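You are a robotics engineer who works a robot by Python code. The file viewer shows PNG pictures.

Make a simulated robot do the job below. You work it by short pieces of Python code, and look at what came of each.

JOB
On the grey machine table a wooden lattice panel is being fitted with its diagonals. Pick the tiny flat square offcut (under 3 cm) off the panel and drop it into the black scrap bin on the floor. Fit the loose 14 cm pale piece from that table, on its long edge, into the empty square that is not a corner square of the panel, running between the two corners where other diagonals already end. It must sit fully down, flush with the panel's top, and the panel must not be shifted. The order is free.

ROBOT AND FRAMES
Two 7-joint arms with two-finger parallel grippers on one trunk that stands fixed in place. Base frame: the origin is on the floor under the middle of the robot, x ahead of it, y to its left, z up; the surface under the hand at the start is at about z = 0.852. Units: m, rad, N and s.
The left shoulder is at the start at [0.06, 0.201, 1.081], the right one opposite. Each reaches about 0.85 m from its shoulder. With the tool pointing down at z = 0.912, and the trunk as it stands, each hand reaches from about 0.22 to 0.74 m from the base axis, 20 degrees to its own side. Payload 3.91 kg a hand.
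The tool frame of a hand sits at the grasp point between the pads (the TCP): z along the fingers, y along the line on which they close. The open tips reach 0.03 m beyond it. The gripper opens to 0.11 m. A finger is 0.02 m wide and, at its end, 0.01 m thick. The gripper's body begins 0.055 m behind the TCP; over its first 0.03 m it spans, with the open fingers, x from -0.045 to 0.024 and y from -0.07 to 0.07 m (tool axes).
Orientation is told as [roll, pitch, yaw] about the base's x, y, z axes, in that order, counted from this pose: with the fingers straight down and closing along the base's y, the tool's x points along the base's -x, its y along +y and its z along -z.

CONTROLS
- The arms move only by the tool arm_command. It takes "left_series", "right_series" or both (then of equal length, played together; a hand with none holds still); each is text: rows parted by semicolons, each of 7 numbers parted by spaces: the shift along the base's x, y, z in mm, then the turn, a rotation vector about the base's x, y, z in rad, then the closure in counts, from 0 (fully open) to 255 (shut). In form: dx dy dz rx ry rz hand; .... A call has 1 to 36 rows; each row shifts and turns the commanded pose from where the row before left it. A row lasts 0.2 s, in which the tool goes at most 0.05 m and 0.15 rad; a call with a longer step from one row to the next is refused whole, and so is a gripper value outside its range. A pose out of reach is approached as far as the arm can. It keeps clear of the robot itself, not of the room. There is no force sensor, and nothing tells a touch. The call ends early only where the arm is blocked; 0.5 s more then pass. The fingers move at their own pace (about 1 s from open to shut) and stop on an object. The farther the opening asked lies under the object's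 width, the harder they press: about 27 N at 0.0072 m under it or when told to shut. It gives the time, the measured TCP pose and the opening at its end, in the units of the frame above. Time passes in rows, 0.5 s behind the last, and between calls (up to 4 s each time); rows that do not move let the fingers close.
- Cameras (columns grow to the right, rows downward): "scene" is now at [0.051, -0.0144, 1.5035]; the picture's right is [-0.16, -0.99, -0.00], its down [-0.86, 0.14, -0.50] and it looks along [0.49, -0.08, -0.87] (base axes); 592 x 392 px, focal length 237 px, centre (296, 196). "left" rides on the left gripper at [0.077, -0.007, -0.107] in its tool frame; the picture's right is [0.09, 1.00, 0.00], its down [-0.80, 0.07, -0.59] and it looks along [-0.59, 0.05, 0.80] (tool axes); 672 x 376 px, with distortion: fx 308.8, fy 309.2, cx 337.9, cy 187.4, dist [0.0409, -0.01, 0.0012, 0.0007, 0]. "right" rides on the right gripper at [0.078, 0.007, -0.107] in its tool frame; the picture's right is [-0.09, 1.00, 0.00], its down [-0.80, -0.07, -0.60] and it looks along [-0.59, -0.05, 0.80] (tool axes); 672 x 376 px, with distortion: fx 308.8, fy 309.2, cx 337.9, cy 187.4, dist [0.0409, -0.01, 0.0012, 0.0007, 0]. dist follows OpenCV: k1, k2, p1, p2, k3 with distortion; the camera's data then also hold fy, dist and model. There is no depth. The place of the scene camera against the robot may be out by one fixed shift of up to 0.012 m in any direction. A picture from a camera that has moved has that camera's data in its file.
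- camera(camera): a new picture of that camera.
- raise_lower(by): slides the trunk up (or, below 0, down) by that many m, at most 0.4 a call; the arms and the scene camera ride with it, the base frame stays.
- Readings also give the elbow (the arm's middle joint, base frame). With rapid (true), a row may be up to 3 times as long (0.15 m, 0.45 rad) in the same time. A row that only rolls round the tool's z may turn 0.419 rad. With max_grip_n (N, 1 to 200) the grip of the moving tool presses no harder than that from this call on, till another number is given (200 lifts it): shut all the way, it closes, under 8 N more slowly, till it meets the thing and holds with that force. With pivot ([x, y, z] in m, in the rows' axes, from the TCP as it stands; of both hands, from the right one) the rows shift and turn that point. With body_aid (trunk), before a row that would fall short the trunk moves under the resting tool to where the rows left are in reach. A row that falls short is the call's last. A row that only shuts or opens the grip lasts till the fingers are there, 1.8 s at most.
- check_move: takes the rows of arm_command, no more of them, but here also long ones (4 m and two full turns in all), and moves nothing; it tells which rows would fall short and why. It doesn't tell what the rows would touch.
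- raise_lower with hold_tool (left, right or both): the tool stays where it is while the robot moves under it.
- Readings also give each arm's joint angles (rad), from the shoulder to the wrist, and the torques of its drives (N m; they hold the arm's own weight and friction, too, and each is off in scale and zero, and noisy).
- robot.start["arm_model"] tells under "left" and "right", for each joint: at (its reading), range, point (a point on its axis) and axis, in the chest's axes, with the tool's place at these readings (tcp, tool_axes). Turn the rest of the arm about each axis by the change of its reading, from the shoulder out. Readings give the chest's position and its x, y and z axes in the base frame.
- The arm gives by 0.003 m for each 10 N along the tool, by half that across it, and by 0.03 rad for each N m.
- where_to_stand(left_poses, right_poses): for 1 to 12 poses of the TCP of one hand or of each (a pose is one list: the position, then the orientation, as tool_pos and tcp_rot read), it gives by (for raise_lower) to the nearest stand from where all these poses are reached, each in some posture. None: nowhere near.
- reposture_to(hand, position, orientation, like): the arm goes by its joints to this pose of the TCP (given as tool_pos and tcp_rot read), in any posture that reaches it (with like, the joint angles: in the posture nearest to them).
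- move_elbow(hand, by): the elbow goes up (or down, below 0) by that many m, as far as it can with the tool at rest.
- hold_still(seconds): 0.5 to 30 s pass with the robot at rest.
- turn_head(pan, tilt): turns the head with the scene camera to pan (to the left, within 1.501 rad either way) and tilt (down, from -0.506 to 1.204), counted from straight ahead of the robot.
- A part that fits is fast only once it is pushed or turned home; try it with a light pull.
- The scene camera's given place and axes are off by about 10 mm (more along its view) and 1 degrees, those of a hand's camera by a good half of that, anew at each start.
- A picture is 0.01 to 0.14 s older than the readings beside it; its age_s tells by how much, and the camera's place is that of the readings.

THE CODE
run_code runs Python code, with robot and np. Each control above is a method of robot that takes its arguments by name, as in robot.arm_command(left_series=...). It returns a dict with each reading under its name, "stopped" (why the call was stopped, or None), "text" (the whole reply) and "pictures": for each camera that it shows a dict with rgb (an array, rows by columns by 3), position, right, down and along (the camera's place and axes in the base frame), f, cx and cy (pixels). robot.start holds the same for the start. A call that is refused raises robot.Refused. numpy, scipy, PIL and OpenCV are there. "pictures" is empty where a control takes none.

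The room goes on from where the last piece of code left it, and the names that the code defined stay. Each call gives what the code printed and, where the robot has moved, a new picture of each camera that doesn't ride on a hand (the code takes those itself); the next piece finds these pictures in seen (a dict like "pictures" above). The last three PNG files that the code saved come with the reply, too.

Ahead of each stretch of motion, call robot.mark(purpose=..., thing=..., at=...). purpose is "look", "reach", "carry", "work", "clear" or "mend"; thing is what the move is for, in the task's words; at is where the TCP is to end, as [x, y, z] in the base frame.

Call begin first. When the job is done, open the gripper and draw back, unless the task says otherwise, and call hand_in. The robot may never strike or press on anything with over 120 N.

Request:
begin()

```text
The code runs in /workdir/runs/start0.
time: 0.0
left_tool_pos: [0.4464, -0.0216, 1.175]
left_tcp_rot: [0.003, 0.002, 0.001]
left_finger_gap: 0.11
left_joint angles: [-0.681, 0.6, 0.002, 1.208, -0.271, 1.559, 0.716]
left_joint torques: [-5.87, -8.58, 1.61, -8.01, 0.18, 0.0, 0.11]
left_elbow: [0.2092, 0.1848, 1.3842]
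right_tool_pos: [0.1827, -0.568, 1.1401]
right_tcp_rot: [0.002, 0.002, 0.0]
right_finger_gap: 0.1098
right_joint angles: [1.031, -0.089, -0.08, 1.539, -0.162, 1.375, -1.108]
right_joint torques: [-0.31, -9.51, 1.03, -6.01, 0.05, -0.02, 0.06]
right_elbow: [0.0456, -0.2905, 1.4091]
trunk travel left (down, up): [-0.525, 0.065]
chest position: [0.001, -0.0001, 1.0804]
chest axes: [[1.0, 0.0002, -0.0012], [-0.0002, 1.0, 0.0011], [0.0012, -0.0011, 1.0]]
head pan, tilt: [-0.159, 1.047]
at 0 s; pictures: scene
```

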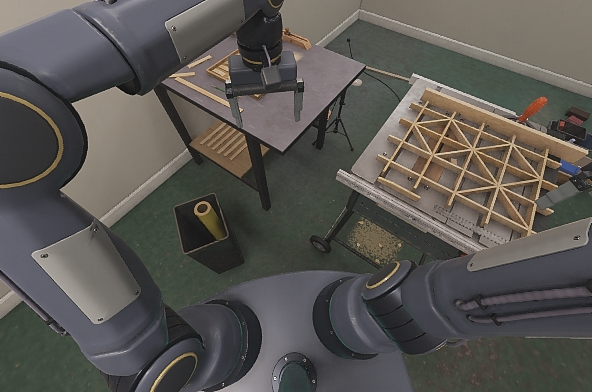

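```python
from PIL import Image
import cv2, json
print(robot.start.keys())
for k,v in robot.start.items():
    if k not in('pictures',): print(k, v)
P={}
for c in ['scene','left','right']:
    r=robot.camera(camera=c)
    p=r['pictures'][c]; P[c]=p
    print(c,{k:v for k,v in p.items() if k!='rgb'})
    im=Image.fromarray(p['rgb']); im=im.resize((im.width*2,im.height*2),Image.LANCZOS); im.save(c+'0.png')
```

```text
dict_keys(['stopped', 'text', 'time', 'left_tool_pos', 'left_tcp_rot', 'left_finger_gap', 'left_joint angles', 'left_joint torques', 'left_elbow', 'right_tool_pos', 'right_tcp_rot', 'right_finger_gap', 'right_joint angles', 'right_joint torques', 'right_elbow', 'trunk travel left (down, up)', 'chest position', 'chest axes', 'head pan, tilt', 'pictures', 'arm_model'])
stopped None
text time: 0.0
left_tool_pos: [0.4464, -0.0216, 1.175]
left_tcp_rot: [0.003, 0.002, 0.001]
left_finger_gap: 0.11
left_joint angles: [-0.681, 0.6, 0.002, 1.208, -0.271, 1.559, 0.716]
left_joint torques: [-5.87, -8.58, 1.61, -8.01, 0.18, 0.0, 0.11]
left_elbow: [0.2092, 0.1848, 1.3842]
right_tool_pos: [0.1827, -0.568, 1.1401]
right_tcp_rot: [0.002, 0.002, 0.0]
right_finger_gap: 0.1098
right_joint angles: [1.031, -0.089, -0.08, 1.539, -0.162, 1.375, -1.108]
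right_joint torques: [-0.31, -9.51, 1.03, -6.01, 0.05, -0.02, 0.06]
right_elbow: [0.0456, -0.2905, 1.4091]
trunk travel left (down, up): [-0.525, 0.065]
chest position: [0.001, -0.0001, 1.0804]
chest axes: [[1.0, 0.0002, -0.0012], [-0.0002, 1.0, 0.0011], [0.0012, -0.0011, 1.0]]
head pan, tilt: [-0.159, 1.047]
time 0.0
left_tool_pos [0.4464, -0.0216, 1.175]
left_tcp_rot [0.003, 0.002, 0.001]
left_finger_gap 0.11
left_joint angles [-0.681, 0.6, 0.002, 1.208, -0.271, 1.559, 0.716]
left_joint torques [-5.87, -8.58, 1.61, -8.01, 0.18, 0.0, 0.11]
left_elbow [0.2092, 0.1848, 1.3842]
right_tool_pos [0.1827, -0.568, 1.1401]
right_tcp_rot [0.002, 0.002, 0.0]
right_finger_gap 0.1098
right_joint angles [1.031, -0.089, -0.08, 1.539, -0.162, 1.375, -1.108]
right_joint torques [-0.31, -9.51, 1.03, -6.01, 0.05, -0.02, 0.06]
right_elbow [0.0456, -0.2905, 1.4091]
trunk travel left (down, up) [-0.525, 0.065]
chest position [0.001, -0.0001, 1.0804]
chest axes [[1.0, 0.0002, -0.0012], [-0.0002, 1.0, 0.0011], [0.0012, -0.0011, 1.0]]
head pan, tilt [-0.159, 1.047]
arm_model {'left': {'at': [-0.67981, 0.60109, 0.00175, 1.20777, -0.27053, 1.5591, 0.71558], 'range': [[-2.25147, 2.25147], [-1.46608, 2.05949], [-2.56563, 2.56563], [0.03491, 2.6529], [-2.86234, 2.86234], [-2.00713, 2.00713], [-3.00197, 3.00197]], 'point': [[0.0589, 0.1473, -0.1511], [0.0587, 0.2026, 0.0001], [0.1032, 0.1976, 0.091], [0.207, 0.1857, 0.3033], [0.2824, 0.1202, 0.3023], [0.4425, -0.019, 0.3002], [0.4426, -0.0191, 0.2302]], 'axis': [[-0.0011, 0.344, 0.939], [0.629, 0.7302, -0.2668], [-0.4388, 0.0502, -0.8972], [0.6301, 0.729, -0.2674], [-0.7547, 0.656, 0.01], [0.656, 0.7547, -0.0001], [-0.0012, 0.0011, 1.0]], 'slides': [False, False, False, False, False, False, False], 'tcp': [0.4428, -0.0192, 0.0952], 'tool_axes': [[-1.0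, -0.0001, -0.0012], [-0.0001, 1.0, -0.0011], [0.0012, -0.0011, -1.0]]}, 'right': {'at': [1.03219, -0.08884, -0.08098, 1.54008, -0.16214, 1.37567, -1.10776], 'range': [[-2.25147, 2.25147], [-1.46608, 2.05949], [-2.56563, 2.56563], [0.03491, 2.6529], [-2.86234, 2.86234], [-2.00713, 2.00713], [-3.00197, 3.00197]], 'point': [[0.0589, -0.1452, -0.1507], [0.0587, -0.2002, 0.0005], [0.054, -0.2274, 0.0981], [0.043, -0.2911, 0.3257], [0.0868, -0.3787, 0.3065], [0.1798, -0.565, 0.2657], [0.1798, -0.5651, 0.1957]], 'axis': [[0.0011, 0.3418, -0.9398], [0.8583, 0.482, 0.1763], [-0.0466, -0.2689, 0.962], [0.8968, 0.413, 0.1589], [0.4384, -0.878, -0.1923], [0.8947, 0.4466, 0.0005], [0.0011, -0.0012, -1.0]], 'slides': [False, False, False, False, False, False, False], 'tcp': [0.18, -0.5652, 0.0607], 'tool_axes': [[-1.0, 0.0, -0.0011], [0.0, 1.0, -0.0012], [0.0011, -0.0012, -1.0]]}}
scene {'position': array([ 0.051 , -0.0144,  1.5035]), 'right': array([-1.579e-01, -9.874e-01, -9.000e-04]), 'down': array([-0.8553,  0.1373, -0.4995]), 'along': array([ 0.4934, -0.0781, -0.8663]), 'f': 237.3, 'cx': 296.0, 'cy': 196.0, 'age_s': 0.042}
left {'position': array([ 0.3661, -0.0275,  1.281 ]), 'right': array([-0.0886,  0.9961,  0.0017]), 'down': array([0.801 , 0.0702, 0.5945]), 'along': array([ 0.592 ,  0.054 , -0.8041]), 'f': 308.8, 'cx': 337.9, 'cy': 187.4, 'fy': 309.2, 'dist': array([ 0.0409, -0.01  ,  0.0012,  0.0007,  0.    ]), 'model': 'radial', 'age_s': 0.026}
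right {'position': array([ 0.1059, -0.5605,  1.2479]), 'right': array([0.0868, 0.9962, 0.0014]), 'down': array([ 0.8017, -0.0706,  0.5936]), 'along': array([ 0.5913, -0.0504, -0.8048]), 'f': 308.8, 'cx': 337.9, 'cy': 187.4, 'fy': 309.2, 'dist': array([ 0.0409, -0.01  ,  0.0012,  0.0007,  0.    ]), 'model': 'radial', 'age_s': 0.032}
at 0 s; pictures: scene0.png, left0.png, right0.png
```

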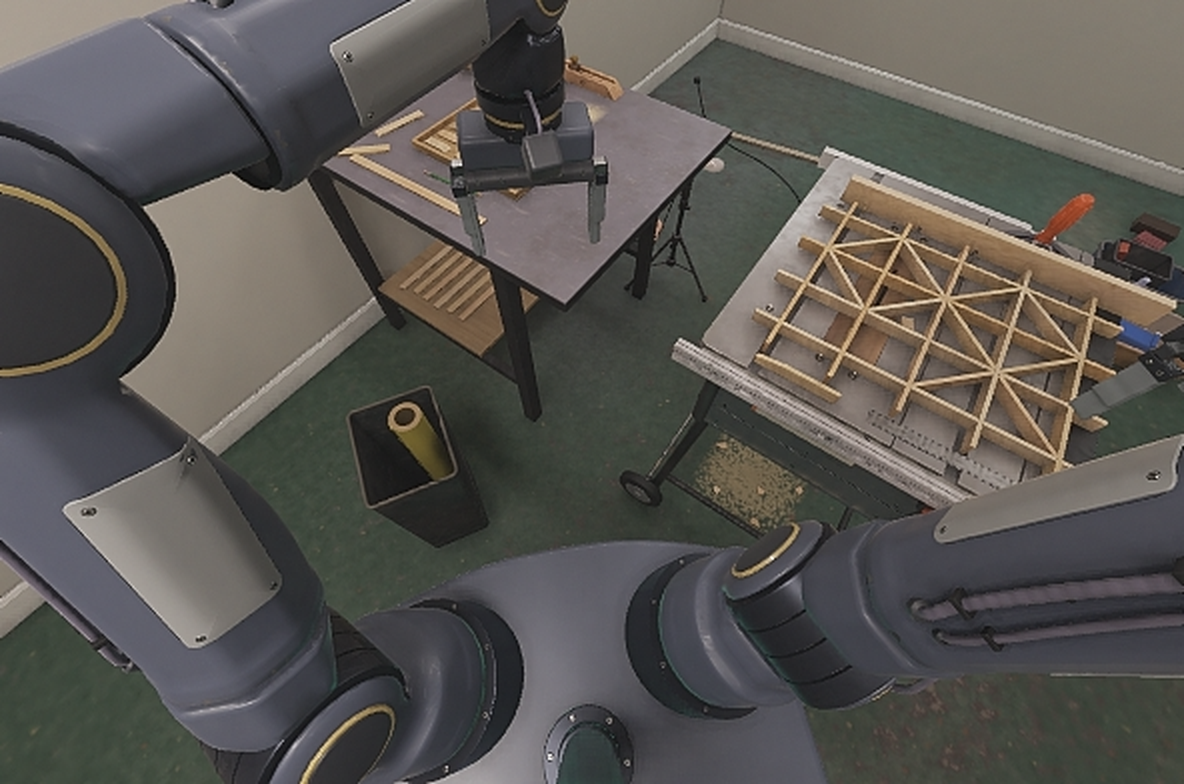

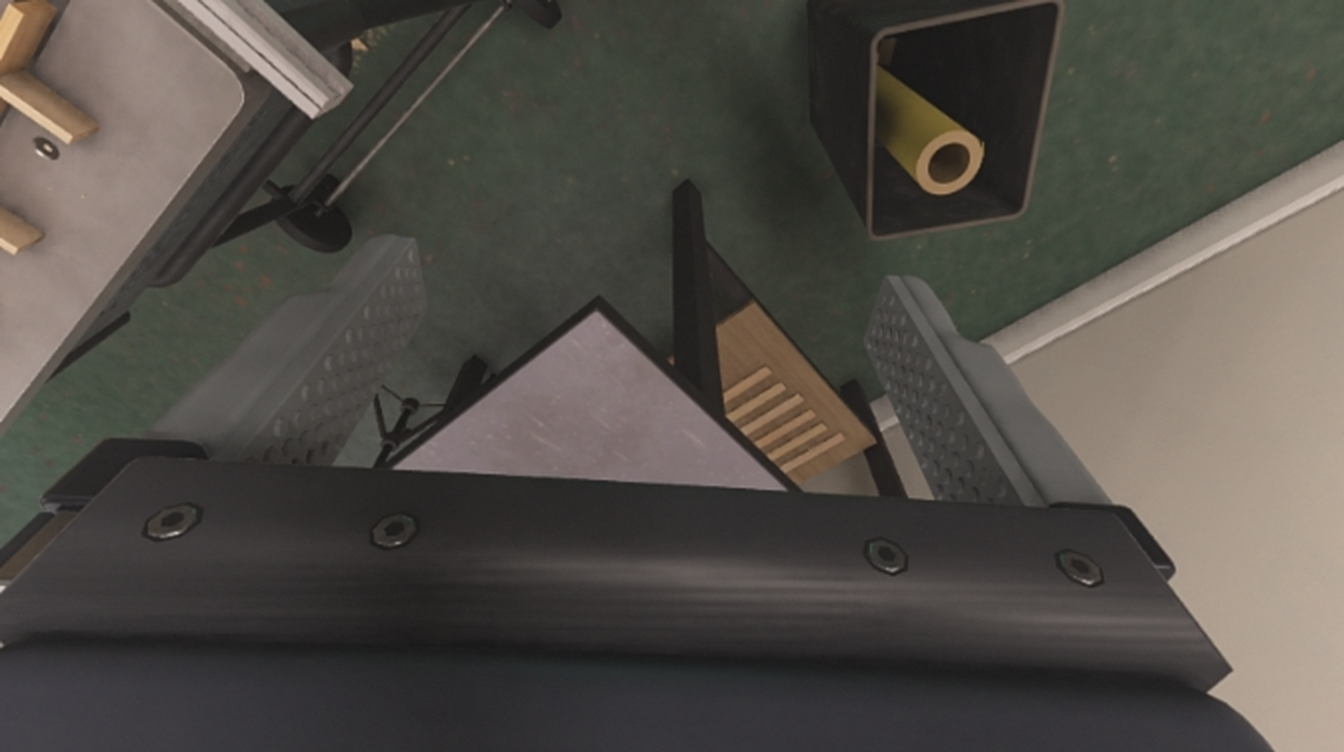

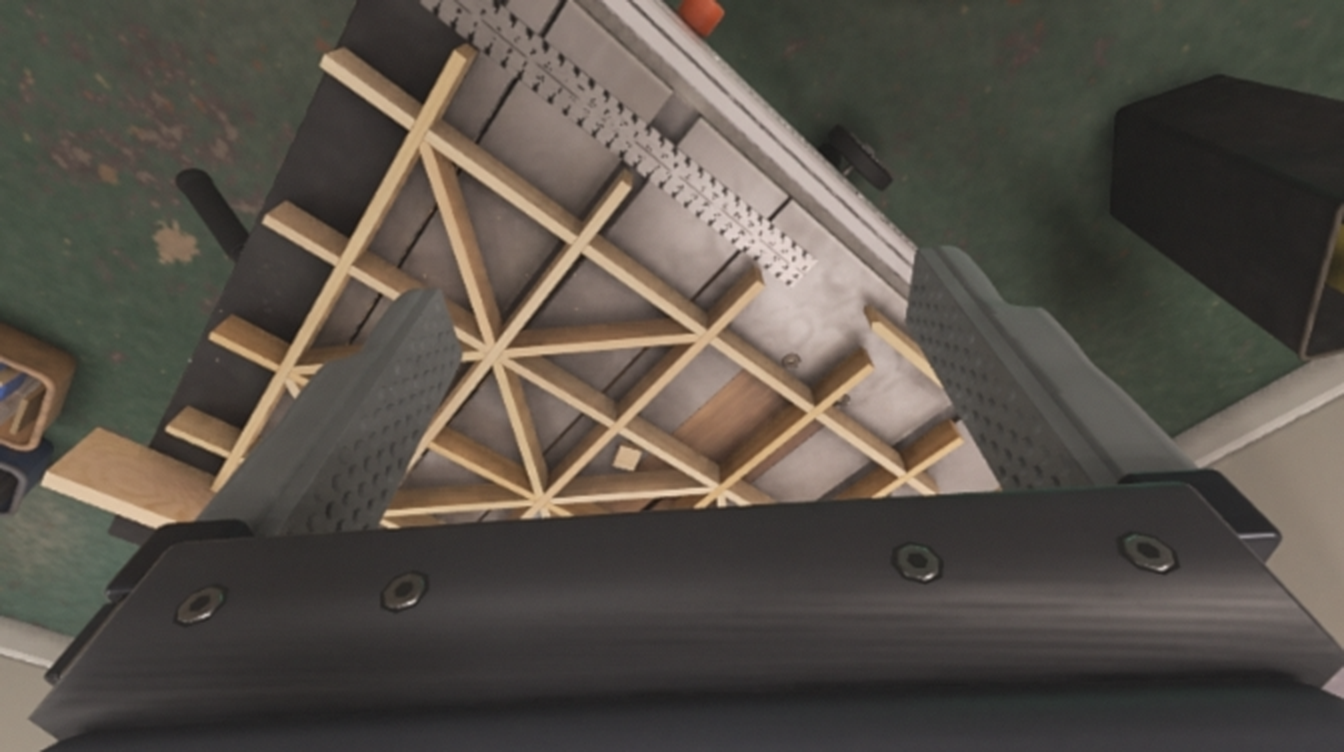

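```python
def crop(p,box,s,name):
    im=Image.fromarray(p['rgb'] if isinstance(p,dict) else p).crop(box)
    im=im.resize((im.width*s,im.height*s),Image.BICUBIC); im.save(name)
crop(P['scene'],(330,60,592,270),5,'a.png')
crop(P['right'],(200,80,500,280),4,'b.png')
```

```text
at 0 s; pictures: a.png, b.png
```

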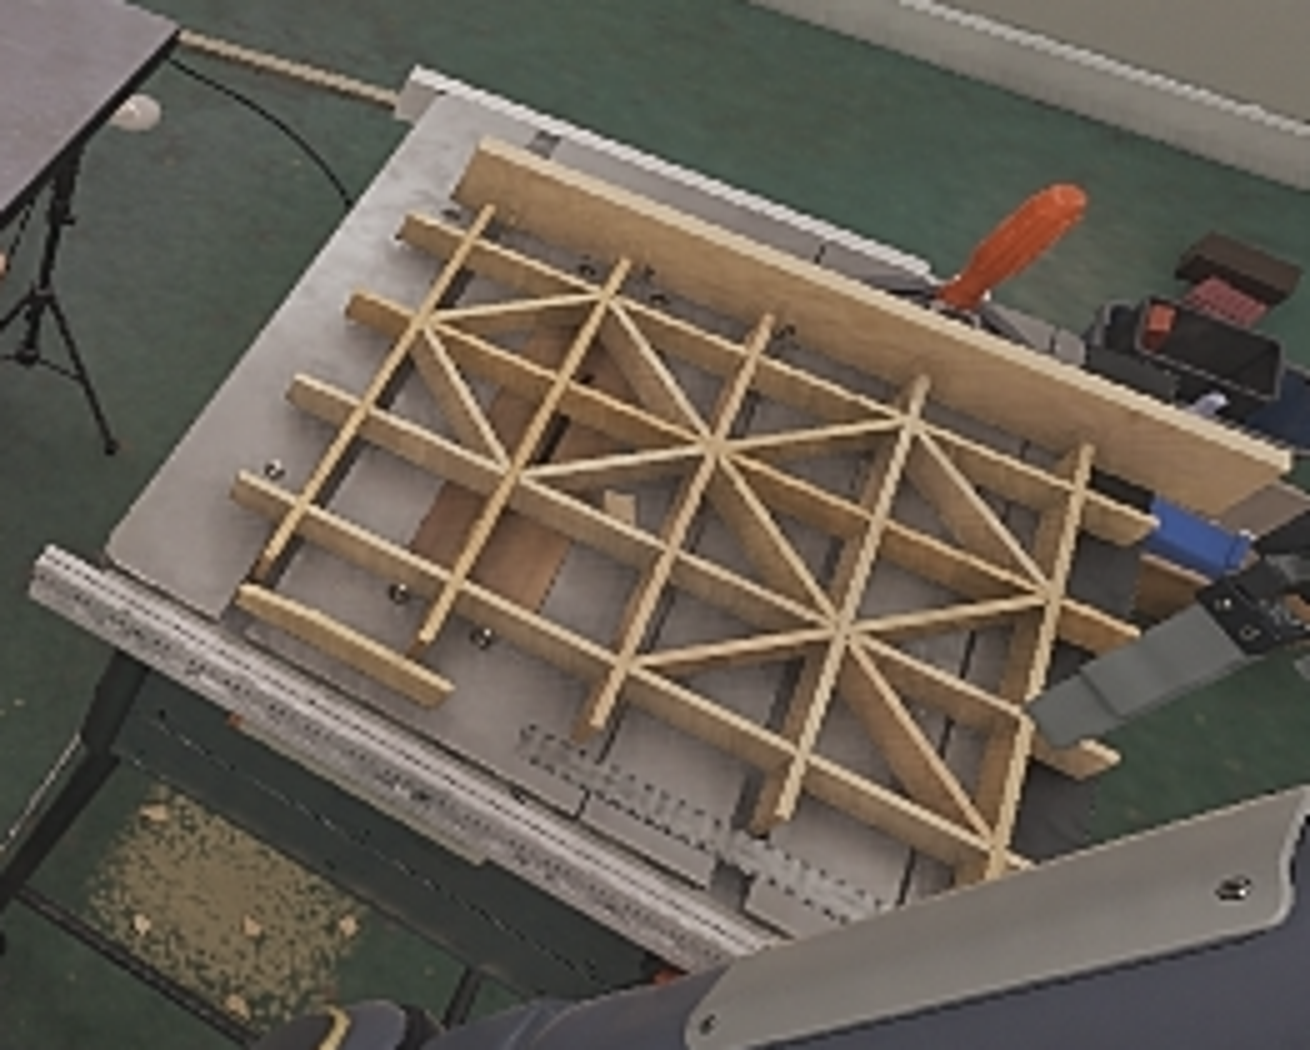

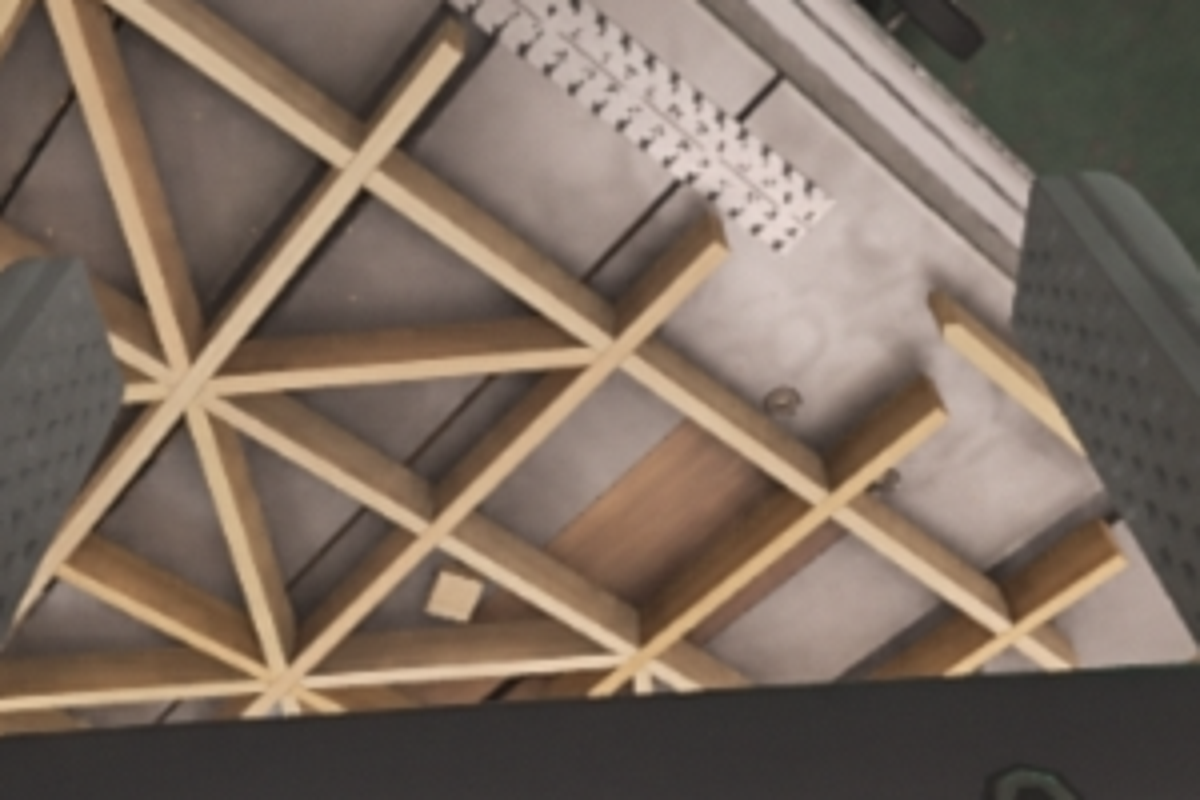

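```python
def ray(p,u,v):
    if 'dist' in p:
        K=np.array([[p['f'],0,p['cx']],[0,p['fy'],p['cy']],[0,0,1]])
        x,y=cv2.undistortPoints(np.array([[[u,v]]],float),K,np.array(p['dist']))[0,0]
    else: x,y=(u-p['cx'])/p['f'],(v-p['cy'])/p['f']
    d=p['along']+x*p['right']+y*p['down']
    return np.array(p['position']),d/np.linalg.norm(d)
def onz(p,u,v,z):
    o,d=ray(p,u,v); return o+d*(z-o[2])/d[2]
def tri(*obs):
    A=np.zeros((3,3));b=np.zeros(3);rs=[]
    for p,u,v in obs:
        o,d=ray(p,u,v); M=np.eye(3)-np.outer(d,d); A+=M;b+=M@o; rs.append((o,M))
    x=np.linalg.solve(A,b)
    return x,[round(float(np.linalg.norm(M@(x-o))),4) for o,M in rs]
def proj(p,X):
    X=np.atleast_2d(X)-p['position']
    c=np.stack([X@p['right'],X@p['down'],X@p['along']],1)
    if 'dist' in p:
        K=np.array([[p['f'],0,p['cx']],[0,p['fy'],p['cy']],[0,0,1]])
        return cv2.projectPoints(c,np.zeros(3),np.zeros(3),K,np.array(p['dist']))[0][:,0]
    return np.stack([p['cx']+p['f']*c[:,0]/c[:,2],p['cy']+p['f']*c[:,1]/c[:,2]],1)
S=lambda x,y:(P['scene'],330+x/5-.5,60+y/5-.5)
R=lambda x,y:(P['right'],200+x/4-.5,80+y/4-.5)
np.set_printoptions(precision=4,suppress=True)
for n,a,b in [('offcut',(620,505),(455,595)),('n21',(668,549),(430,535)),('n20',(625,665),(613,353)),('n11',(514,475),(636,660)),('n10',(455,583),(828,503)),('n31',(842,632),(187,387)),('n22',(714,447),(283,688)),('n30',(803,755),(356,170)),('n00',(302,507),(1008,636)),('piece',(448,688),(950,330))]:
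    print(n,tri(S(*a),R(*b)))
```

```text
offcut (array([ 0.4774, -0.6351,  0.8536]), [0.0023, 0.0023])
n21 (array([ 0.4311, -0.6383,  0.8651]), [0.0031, 0.0031])
n20 (array([ 0.3473, -0.5593,  0.8714]), [0.0016, 0.0016])
n11 (array([ 0.5011, -0.558 ,  0.8741]), [0.0036, 0.0036])
n10 (array([ 0.4216, -0.4796,  0.874 ]), [0.0023, 0.0023])
n31 (array([ 0.355 , -0.7203,  0.8595]), [0.0027, 0.0027])
n22 (array([ 0.5082, -0.714 ,  0.8688]), [0.0054, 0.0054])
n30 (array([ 0.2743, -0.6409,  0.8628]), [0.0005, 0.0005])
n00 (array([ 0.4952, -0.4028,  0.8781]), [0.0038, 0.0038])
piece (array([ 0.3465, -0.441 ,  0.8754]), [0.0009, 0.0009])
at 0 s; pictures: none, as the robot has not moved
```

```python
from scipy.spatial.transform import Rotation as Rot
R0=np.diag([-1.,1,-1])
def Rm(rpy): return Rot.from_euler('xyz',rpy).as_matrix()@R0
CMD={'right':[np.array(robot.start['right_tool_pos'],float),Rot.from_euler('xyz',robot.start['right_tcp_rot']),0.0],
     'left':[np.array(robot.start['left_tool_pos'],float),Rot.from_euler('xyz',robot.start['left_tcp_rot']),0.0]}
def cnt(gap): return 255*(1-gap/0.11)
def seg(st,pos,rpy,g,n,ease=True):
    p0,r0,g0=st; r1=Rot.from_euler('xyz',rpy); rv=(r1*r0.inv()).as_rotvec(); out=[]
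    g=g0 if g is None else g
    for i in range(1,n+1):
        t=i/n; s=(0.5*t+0.5*(3*t*t-2*t**3)) if ease else t
        out.append([p0+(np.array(pos)-p0)*s,Rot.from_rotvec(rv*s)*r0,g0+(g-g0)*t])
    return out
def rows(st,poses):
    L=[];p,r,_=st
    for q,s,g in poses:
        d=(q-p)*1000; w=(s*r.inv()).as_rotvec()
        L.append('%.3f %.3f %.3f %.5f %.5f %.5f %d'%(*d,*w,round(g))); p,r=q,s
    return '; '.join(L)
LAST={}
def brief(r,h='right'):
    print('t',r['time'],'stopped',r['stopped'],'pos',r[h+'_tool_pos'],'rot',r[h+'_tcp_rot'],'gap',r[h+'_finger_gap'])
    print('  cmd',CMD[h][0],CMD[h][1].as_euler('xyz'),'q',r[h+'_joint angles'],'tau',r[h+'_joint torques'],'chest',r['chest position'])
def play(poses,h='right',**kw):
    r=robot.arm_command(**{h+'_series':rows(CMD[h],poses)},**kw)
    CMD[h]=list(poses[-1]); LAST['r']=r; brief(r,h); return r
def go(pos,rpy,g=None,n=6,h='right',**kw): return play(seg(CMD[h],pos,rpy,g,n),h,**kw)
V=[]
def snap(n=4,save=True):
    ims=[];
    for i in range(n):
        r=robot.camera(camera='right'); p=r['pictures']['right']; ims.append(p['rgb'].astype(np.float32))
    p=dict(p); p['f32']=np.mean(ims,0); p['rgb']=np.clip(p['f32']+.5,0,255).astype(np.uint8)
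    p['reply']={k:v for k,v in r.items() if k!='pictures'}
    V.append(p)
    if save:
        im=Image.fromarray(p['rgb']); im.resize((im.width*2,im.height*2),Image.BICUBIC).save('v%d.png'%(len(V)-1))
    return p
p=snap(save=False); print(p['reply'])
print(tri(S(245,593),(P['left'],5,5)) if 0 else onz(*S(245,593),0.876), onz(*S(448,688),0.876))
robot.mark(purpose='reach',thing='loose 14 cm pale piece',at=[0.39,-0.39,0.88])
go([0.286,-0.479,1.05],[0,0,0.41],0,n=6)
snap()
```

```text
{'stopped': None, 'text': 'taken', 'taken': ''}
[ 0.4318 -0.3412  0.876 ] [ 0.3452 -0.4402  0.876 ]
t 1.7 stopped None pos [0.284, -0.4796, 1.0517] rot [-0.001, -0.006, 0.41] gap 0.1098
  cmd [ 0.286 -0.479  1.05 ] [0.   0.   0.41] q [0.84, -0.014, 0.106, 1.834, -0.284, 1.094, -1.044] tau [-0.72, -9.46, 1.19, -5.36, 0.12, -0.05, 0.02] chest [0.0011, -0.0, 1.0804]
at 2 s; pictures: scene, v1.png
```

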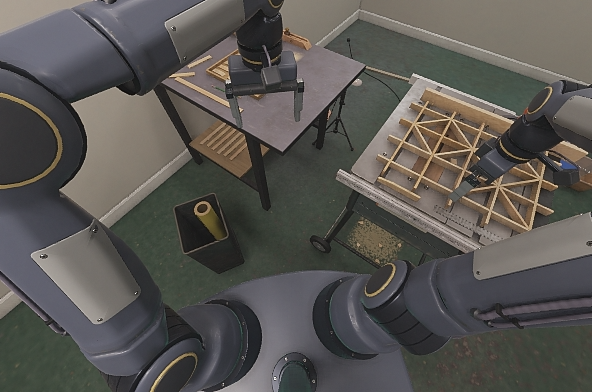

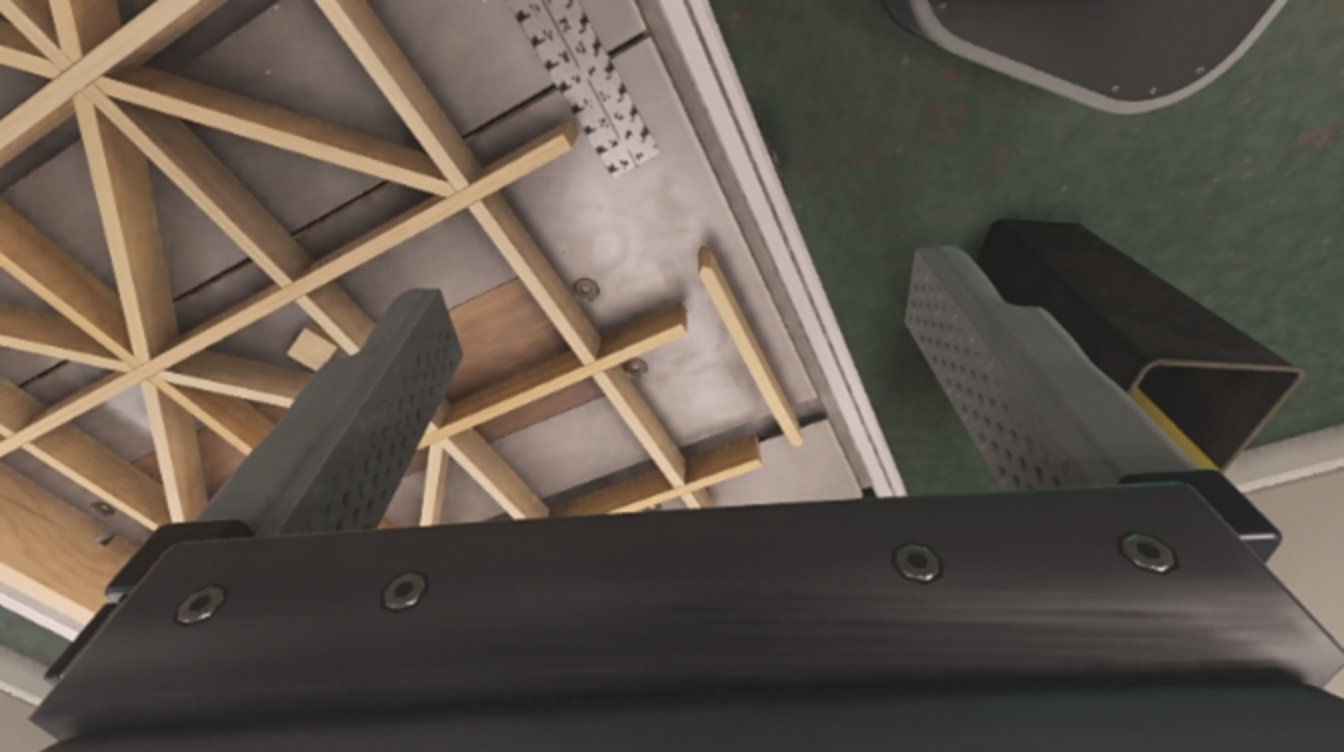

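```python
from scipy.optimize import least_squares
from scipy.ndimage import map_coordinates, gaussian_filter
V[0]['tool']=(np.array(robot.start['right_tool_pos']),Rm(robot.start['right_tcp_rot']))
V[1]['tool']=(np.array(LAST['r']['right_tool_pos']),Rm(LAST['r']['right_tcp_rot']))
for p in V:
    t,Rt=p['tool']; Rc=np.stack([p['right'],p['down'],p['along']],1)
    print(Rt.T@(p['position']-t)); print((Rt.T@Rc).T)
crop(V[1],(300,90,450,260),7,'a.png')
crop(V[1],(100,110,230,230),8,'b.png')
pts={0:{(2,1):(430,535),(2,0):(613,353),(1,1):(636,660),(1,0):(828,503),(3,1):(187,387),(2,2):(283,688),(3,0):(356,170),(0,0):(1008,636)},
     1:{(3,1):(76,80),(2,0):(464,199),(2,1):(291,293),(2,2):(145,371),(1,0):(594,369),(0,0):(684,488),(1,1):(432,438)}}
obs=[(0,k,(200+x/4-.5,80+y/4-.5)) for k,(x,y) in pts[0].items()]+[(0,(4,0),(418/2-.5,133/2-.5)),(0,(4,1),(345/2-.5,263/2-.5))]+[(1,k,(x/2-.5,y/2-.5)) for k,(x,y) in pts[1].items()]
def node(L,i,j):
    a=np.array([np.cos(L[3]),np.sin(L[3]),0]); b=np.array([-a[1],a[0],0])
    return L[:3]+(i-1)*L[4]*a+j*L[5]*b
def f(L): return np.concatenate([proj(V[v],node(L,*k))[0]-uv for v,k,uv in obs])
s=least_squares(f,[0.42,-0.48,0.874,np.radians(-133),0.11,0.11]); print(s.x,np.degrees(s.x[3]),s.fun.round(1))
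print(tri((V[0],200+455/4-.5,80+595/4-.5),(V[1],312/2-.5,349/2-.5)))
```

```text
[ 0.077   0.0077 -0.1076]
[[-0.0868  0.9962  0.0004]
 [-0.8005 -0.0694 -0.5953]
 [-0.5929 -0.052   0.8035]]
[ 0.0767  0.0075 -0.1082]
[[-0.089   0.9961  0.0008]
 [-0.8012 -0.0712 -0.5942]
 [-0.5917 -0.0536  0.8043]]
[ 0.4088 -0.485   0.8936 -2.3481  0.1047  0.105 ] -134.5382814334539 [ 0.2 -0.2  0.   0.3  0.2 -0.8 -0.7  0.5 -0.2  0.5 -0.4 -1.6  0.4  0.4
 -0.6 -0.7  0.5 -0.7 -0.7  1.6 -1.   0.   1.4 -0.5  0.5  0.1 -0.6  0.9
 -0.6  0.1 -1.3  1.1  2.5 -1. ]
(array([ 0.4522, -0.6303,  0.8824]), [0.0006, 0.0006])
at 2 s; pictures: a.png, b.png
```

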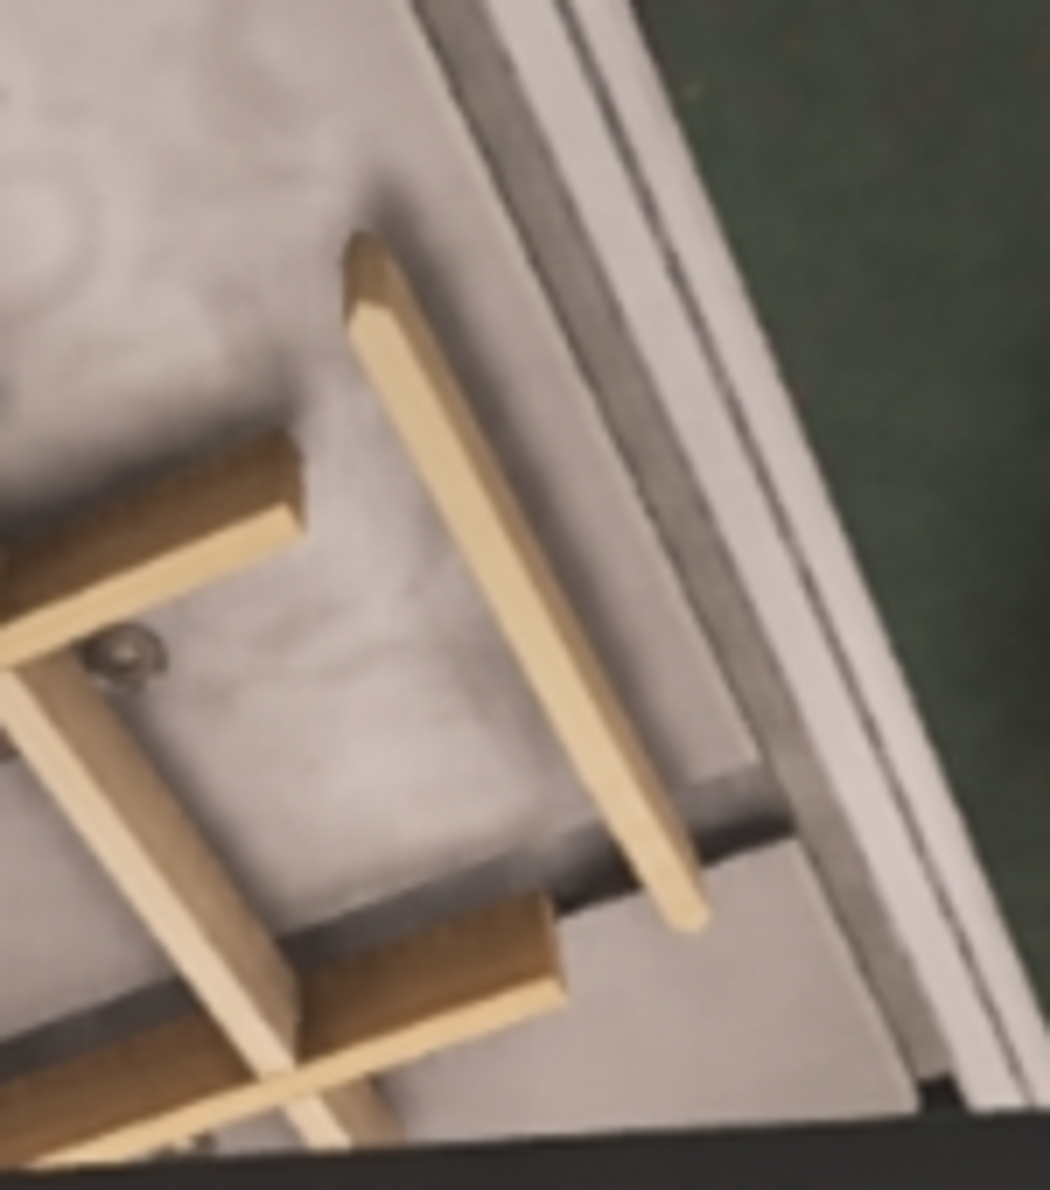

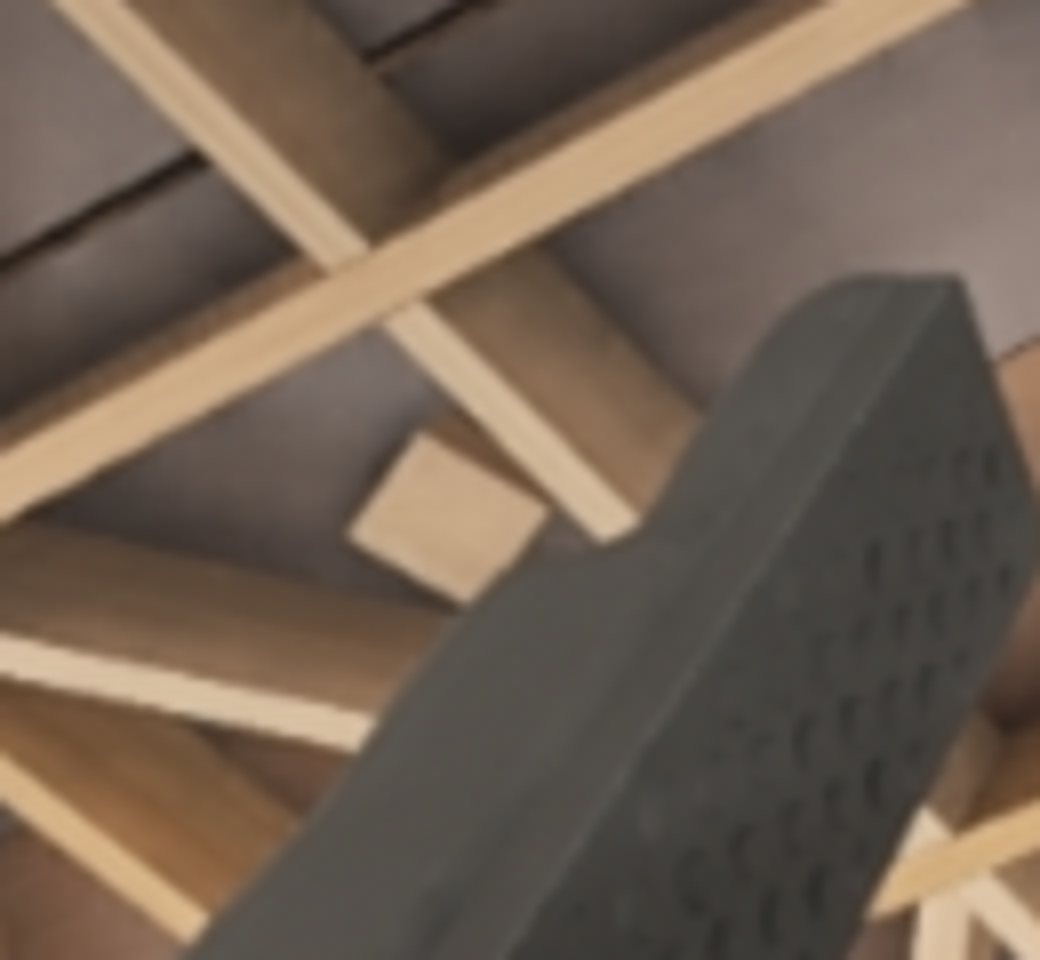

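```python
L0=s.x.copy()
e1=onz(V[1],300+362/7-.5,90+303/7-.5,L0[2]); e2=onz(V[1],300+697/7-.5,90+934/7-.5,L0[2])
print(e1,e2,np.linalg.norm(e1-e2)); pc=(e1+e2)/2; d=(e2-e1)/np.linalg.norm(e2-e1); yaw=np.arctan2(d[1],d[0]); print(pc,yaw)
tgt=pc-0.02*d; tgt[2]=0.962
robot.mark(purpose='reach',thing='loose 14 cm pale piece',at=[float(pc[0]),float(pc[1]),0.90])
go(tgt,[0,0,yaw],cnt(0.045),n=6)
def snap2(**k):
    p=snap(**k); p['tool']=(np.array(LAST['r']['right_tool_pos']),Rm(LAST['r']['right_tcp_rot'])); p['gap']=LAST['r']['right_finger_gap']; p['cmd']=(CMD['right'][0].copy(),CMD['right'][1].as_matrix()@R0); p['r']=LAST['r']; return p
snap2()
```

```text
[ 0.3335 -0.4495  0.8936] [ 0.4254 -0.3567  0.8936] 0.13060266978742824
[ 0.3794 -0.4031  0.8936] 0.7901056851044961
t 4.0 stopped None pos [0.3639, -0.4159, 0.9611] rot [-0.003, -0.006, 0.794] gap 0.045
  cmd [ 0.3654 -0.4173  0.962 ] [0.     0.     0.7901] q [0.684, 0.262, 0.199, 1.897, -0.471, 0.866, -1.004] tau [-2.42, -11.15, 2.29, -4.11, 0.11, 0.02, 0.03] chest [0.0014, -0.0, 1.0804]
at 4 s; pictures: scene, v2.png
```

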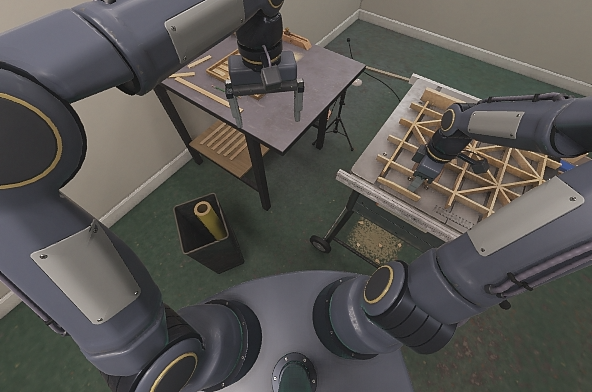

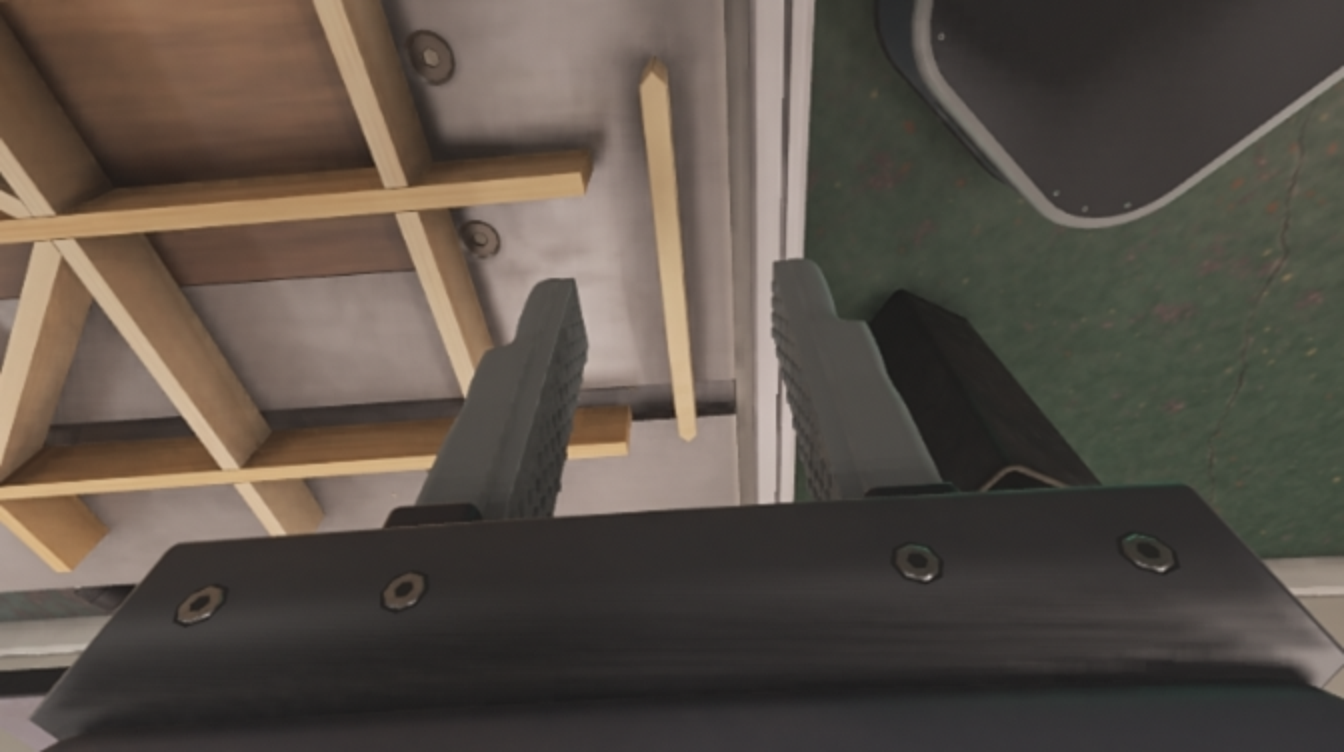

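```python
for p in V:
    t,Rt=p['tool']; Rc=np.stack([p['right'],p['down'],p['along']],1)
    print(Rt.T@(p['position']-t), (Rt.T@Rc).T.ravel())
K=np.array([[308.8,0,337.9],[0,309.2,187.4],[0,0,1]]); DIST=np.array(V[0]['dist'])
def pj(Rc,pc_,X,kk=(0,0,0)):
    c=(np.atleast_2d(X)-pc_)@Rc; x=c[:,0]/c[:,2]; y=c[:,1]/c[:,2]; r2=x*x+y*y
    k1,k2,p1,p2,_=DIST; g=1+k1*r2+k2*r2*r2
    xd=x*g+2*p1*x*y+p2*(r2+2*x*x); yd=y*g+p1*(r2+2*y*y)+2*p2*x*y
    return np.stack([K[0,0]*(1+kk[0])*xd+K[0,2]+kk[1],K[1,1]*(1+kk[0])*yd+K[1,2]+kk[2]],1)
def orth(M):
    u,_,vt=np.linalg.svd(M); return u@vt
MT=np.mean([p['tool'][1].T@(p['position']-p['tool'][0]) for p in V],0)
MR=orth(np.mean([p['tool'][1].T@np.stack([p['right'],p['down'],p['along']],1) for p in V],0))
print(MT,MR.T)
crop(V[2],(270,10,400,240),5,'a.png')
```

```text
[ 0.077   0.0077 -0.1076] [-0.0868  0.9962  0.0004 -0.8005 -0.0694 -0.5953 -0.5929 -0.052   0.8035]
[ 0.0767  0.0075 -0.1082] [-0.089   0.9961  0.0008 -0.8012 -0.0712 -0.5942 -0.5917 -0.0536  0.8043]
[ 0.0764  0.0067 -0.1092] [-0.0902  0.9959 -0.0008 -0.8005 -0.0731 -0.5948 -0.5925 -0.0531  0.8039]
[ 0.0767  0.0073 -0.1083] [[-0.0887  0.9961  0.0002]
 [-0.8007 -0.0712 -0.5948]
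 [-0.5924 -0.0529  0.8039]]
at 4 s; pictures: a.png
```

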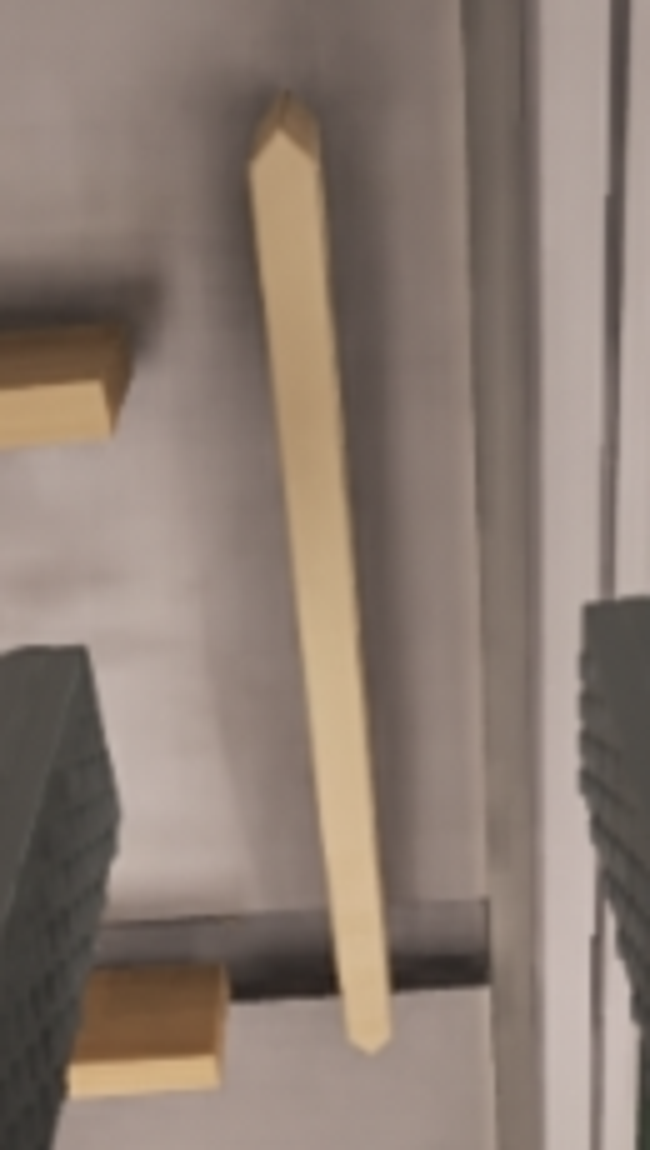

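```python
obs+= [(2,(1,0),(402/2-.5,200/2-.5)),(2,(1,1),(44/2-.5,229/2-.5)),(2,(0,1),(235/2-.5,476/2-.5))]
names=['hx','hy','hz','hrx','hry','hrz','x','y','z','yaw','pa','pb','t','h','px','py','pyaw','pl','pt','pz','td','eb']
X0=dict(hx=0,hy=0,hz=0,hrx=0,hry=0,hrz=0,x=L0[0],y=L0[1],z=L0[2],yaw=L0[3],pa=L0[4],pb=L0[5],t=0.007,h=0.035,px=pc[0],py=pc[1],pyaw=yaw,pl=0.135,pt=0.007,pz=0,td=0.007,eb=0)
def toolpose(v,nz=None):
    p=V[v]; Rc=orth(np.stack([p['right'],p['down'],p['along']],1)); Rt=Rc@MR.T; t=p['position']-Rt@MT
    if nz is not None: t=t+nz[:3]; Rt=Rot.from_rotvec(nz[3:]).as_matrix()@Rt
    return t,Rt
def camT(X): return MT+np.array([X['hx'],X['hy'],X['hz']]), Rot.from_rotvec([X['hrx'],X['hry'],X['hrz']]).as_matrix()@MR
def campose(v,X,nz=None):
    t,Rt=toolpose(v,nz); mt,mr=camT(X); return Rt@mr,t+Rt@mt
def lat(X,A):
    # A: n x 3 in lattice metres (a,b,up) from node (1,0) top
    a=np.array([np.cos(X['yaw']),np.sin(X['yaw']),0]); b=np.array([-a[1],a[0],0])
    return np.array([X['x'],X['y'],X['z']])+np.atleast_2d(A)@np.stack([a,b,[0,0,1]])
def nd(X,i,j): return lat(X,[(i-1)*X['pa'],j*X['pb'],0])[0]
def pend(X,s): return np.array([X['px']+s*X['pl']/2*np.cos(X['pyaw']),X['py']+s*X['pl']/2*np.sin(X['pyaw']),X['z']+X['pz']])
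pobs=[(1,-1,(300+362/7-.5,90+303/7-.5)),(1,1,(300+697/7-.5,90+934/7-.5)),(2,-1,(270+280/5-.5,10+127/5-.5)),(2,1,(270+372/5-.5,10+1055/5-.5))]
def unpack(x):
    X=dict(zip(names,x[:len(names)])); return X,x[len(names):].reshape(-1,6)
SP,SR=0.0005,0.0015
def priors(X,N):
    return np.concatenate([[X['hx']/.004,X['hy']/.004,X['hz']/.005,X['hrx']/.008,X['hry']/.008,X['hrz']/.008,(X['t']-.007)/.003,(X['h']-.035)/.02,(X['pt']-.007)/.003,X['pz']/.0003,(X['td']-.007)/.003,X['eb']/.3,(X['pa']-X['pb'])/.001],(N/np.array([SP]*3+[SR]*3)).ravel()])
def f(x):
    X,N=unpack(x); r=[]
    for v,k,uv in obs: r.append((pj(*campose(v,X,N[v]),nd(X,*k))[0]-uv)/0.7)
    for v,s_,uv in pobs: r.append((pj(*campose(v,X,N[v]),pend(X,s_))[0]-uv)/0.5)
    return np.concatenate(r+[priors(X,N)])
x0=np.concatenate([[X0[n] for n in names],np.zeros(6*len(V))])
sol=least_squares(f,x0,x_scale=0.001); X,N=unpack(sol.x); print({k:round(float(v),4) for k,v in X.items()}); print(N); print(sol.fun.round(1)); xs=sol.x
```

```text
{'hx': 0.0004, 'hy': 0.0043, 'hz': -0.0, 'hrx': 0.0054, 'hry': 0.0012, 'hrz': -0.0019, 'x': 0.406, 'y': -0.482, 'z': 0.8948, 'yaw': -2.3432, 'pa': 0.1044, 'pb': 0.1055, 't': 0.007, 'h': 0.035, 'px': 0.3772, 'py': -0.4013, 'pyaw': 0.7912, 'pl': 0.1299, 'pt': 0.007, 'pz': -0.0, 'td': 0.007, 'eb': -0.0}
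[[-0.     -0.      0.0001 -0.0006  0.0005  0.0002]
 [ 0.0002  0.0002  0.     -0.0002 -0.0004  0.0001]
 [-0.0002 -0.0002 -0.0001  0.0006  0.0003 -0.0002]]
[ 0.2 -0.1  0.3  0.1  0.4 -0.6 -0.3  0.8 -0.5  0.8 -0.7 -1.8  0.4  0.1
  0.4 -0.6  0.6 -1.5 -1.   2.5 -1.1  0.3  2.1 -1.5  0.6 -0.1 -0.6  1.4
 -0.4 -0.3 -1.   1.6  3.5 -1.5 -2.5 -0.1  1.7 -0.5 -1.2  0.2 -1.   0.2
 -1.   0.6  0.6  0.1  0.7 -0.1  0.1  1.1 -0.   0.7  0.1 -0.2  0.   0.
  0.  -0.1  0.  -0.  -1.1 -0.1 -0.1  0.1 -0.4  0.3  0.1  0.4  0.4  0.1
 -0.1 -0.3  0.  -0.3 -0.3 -0.2  0.4  0.2 -0.1]
at 4 s; pictures: none, as the robot has not moved
```

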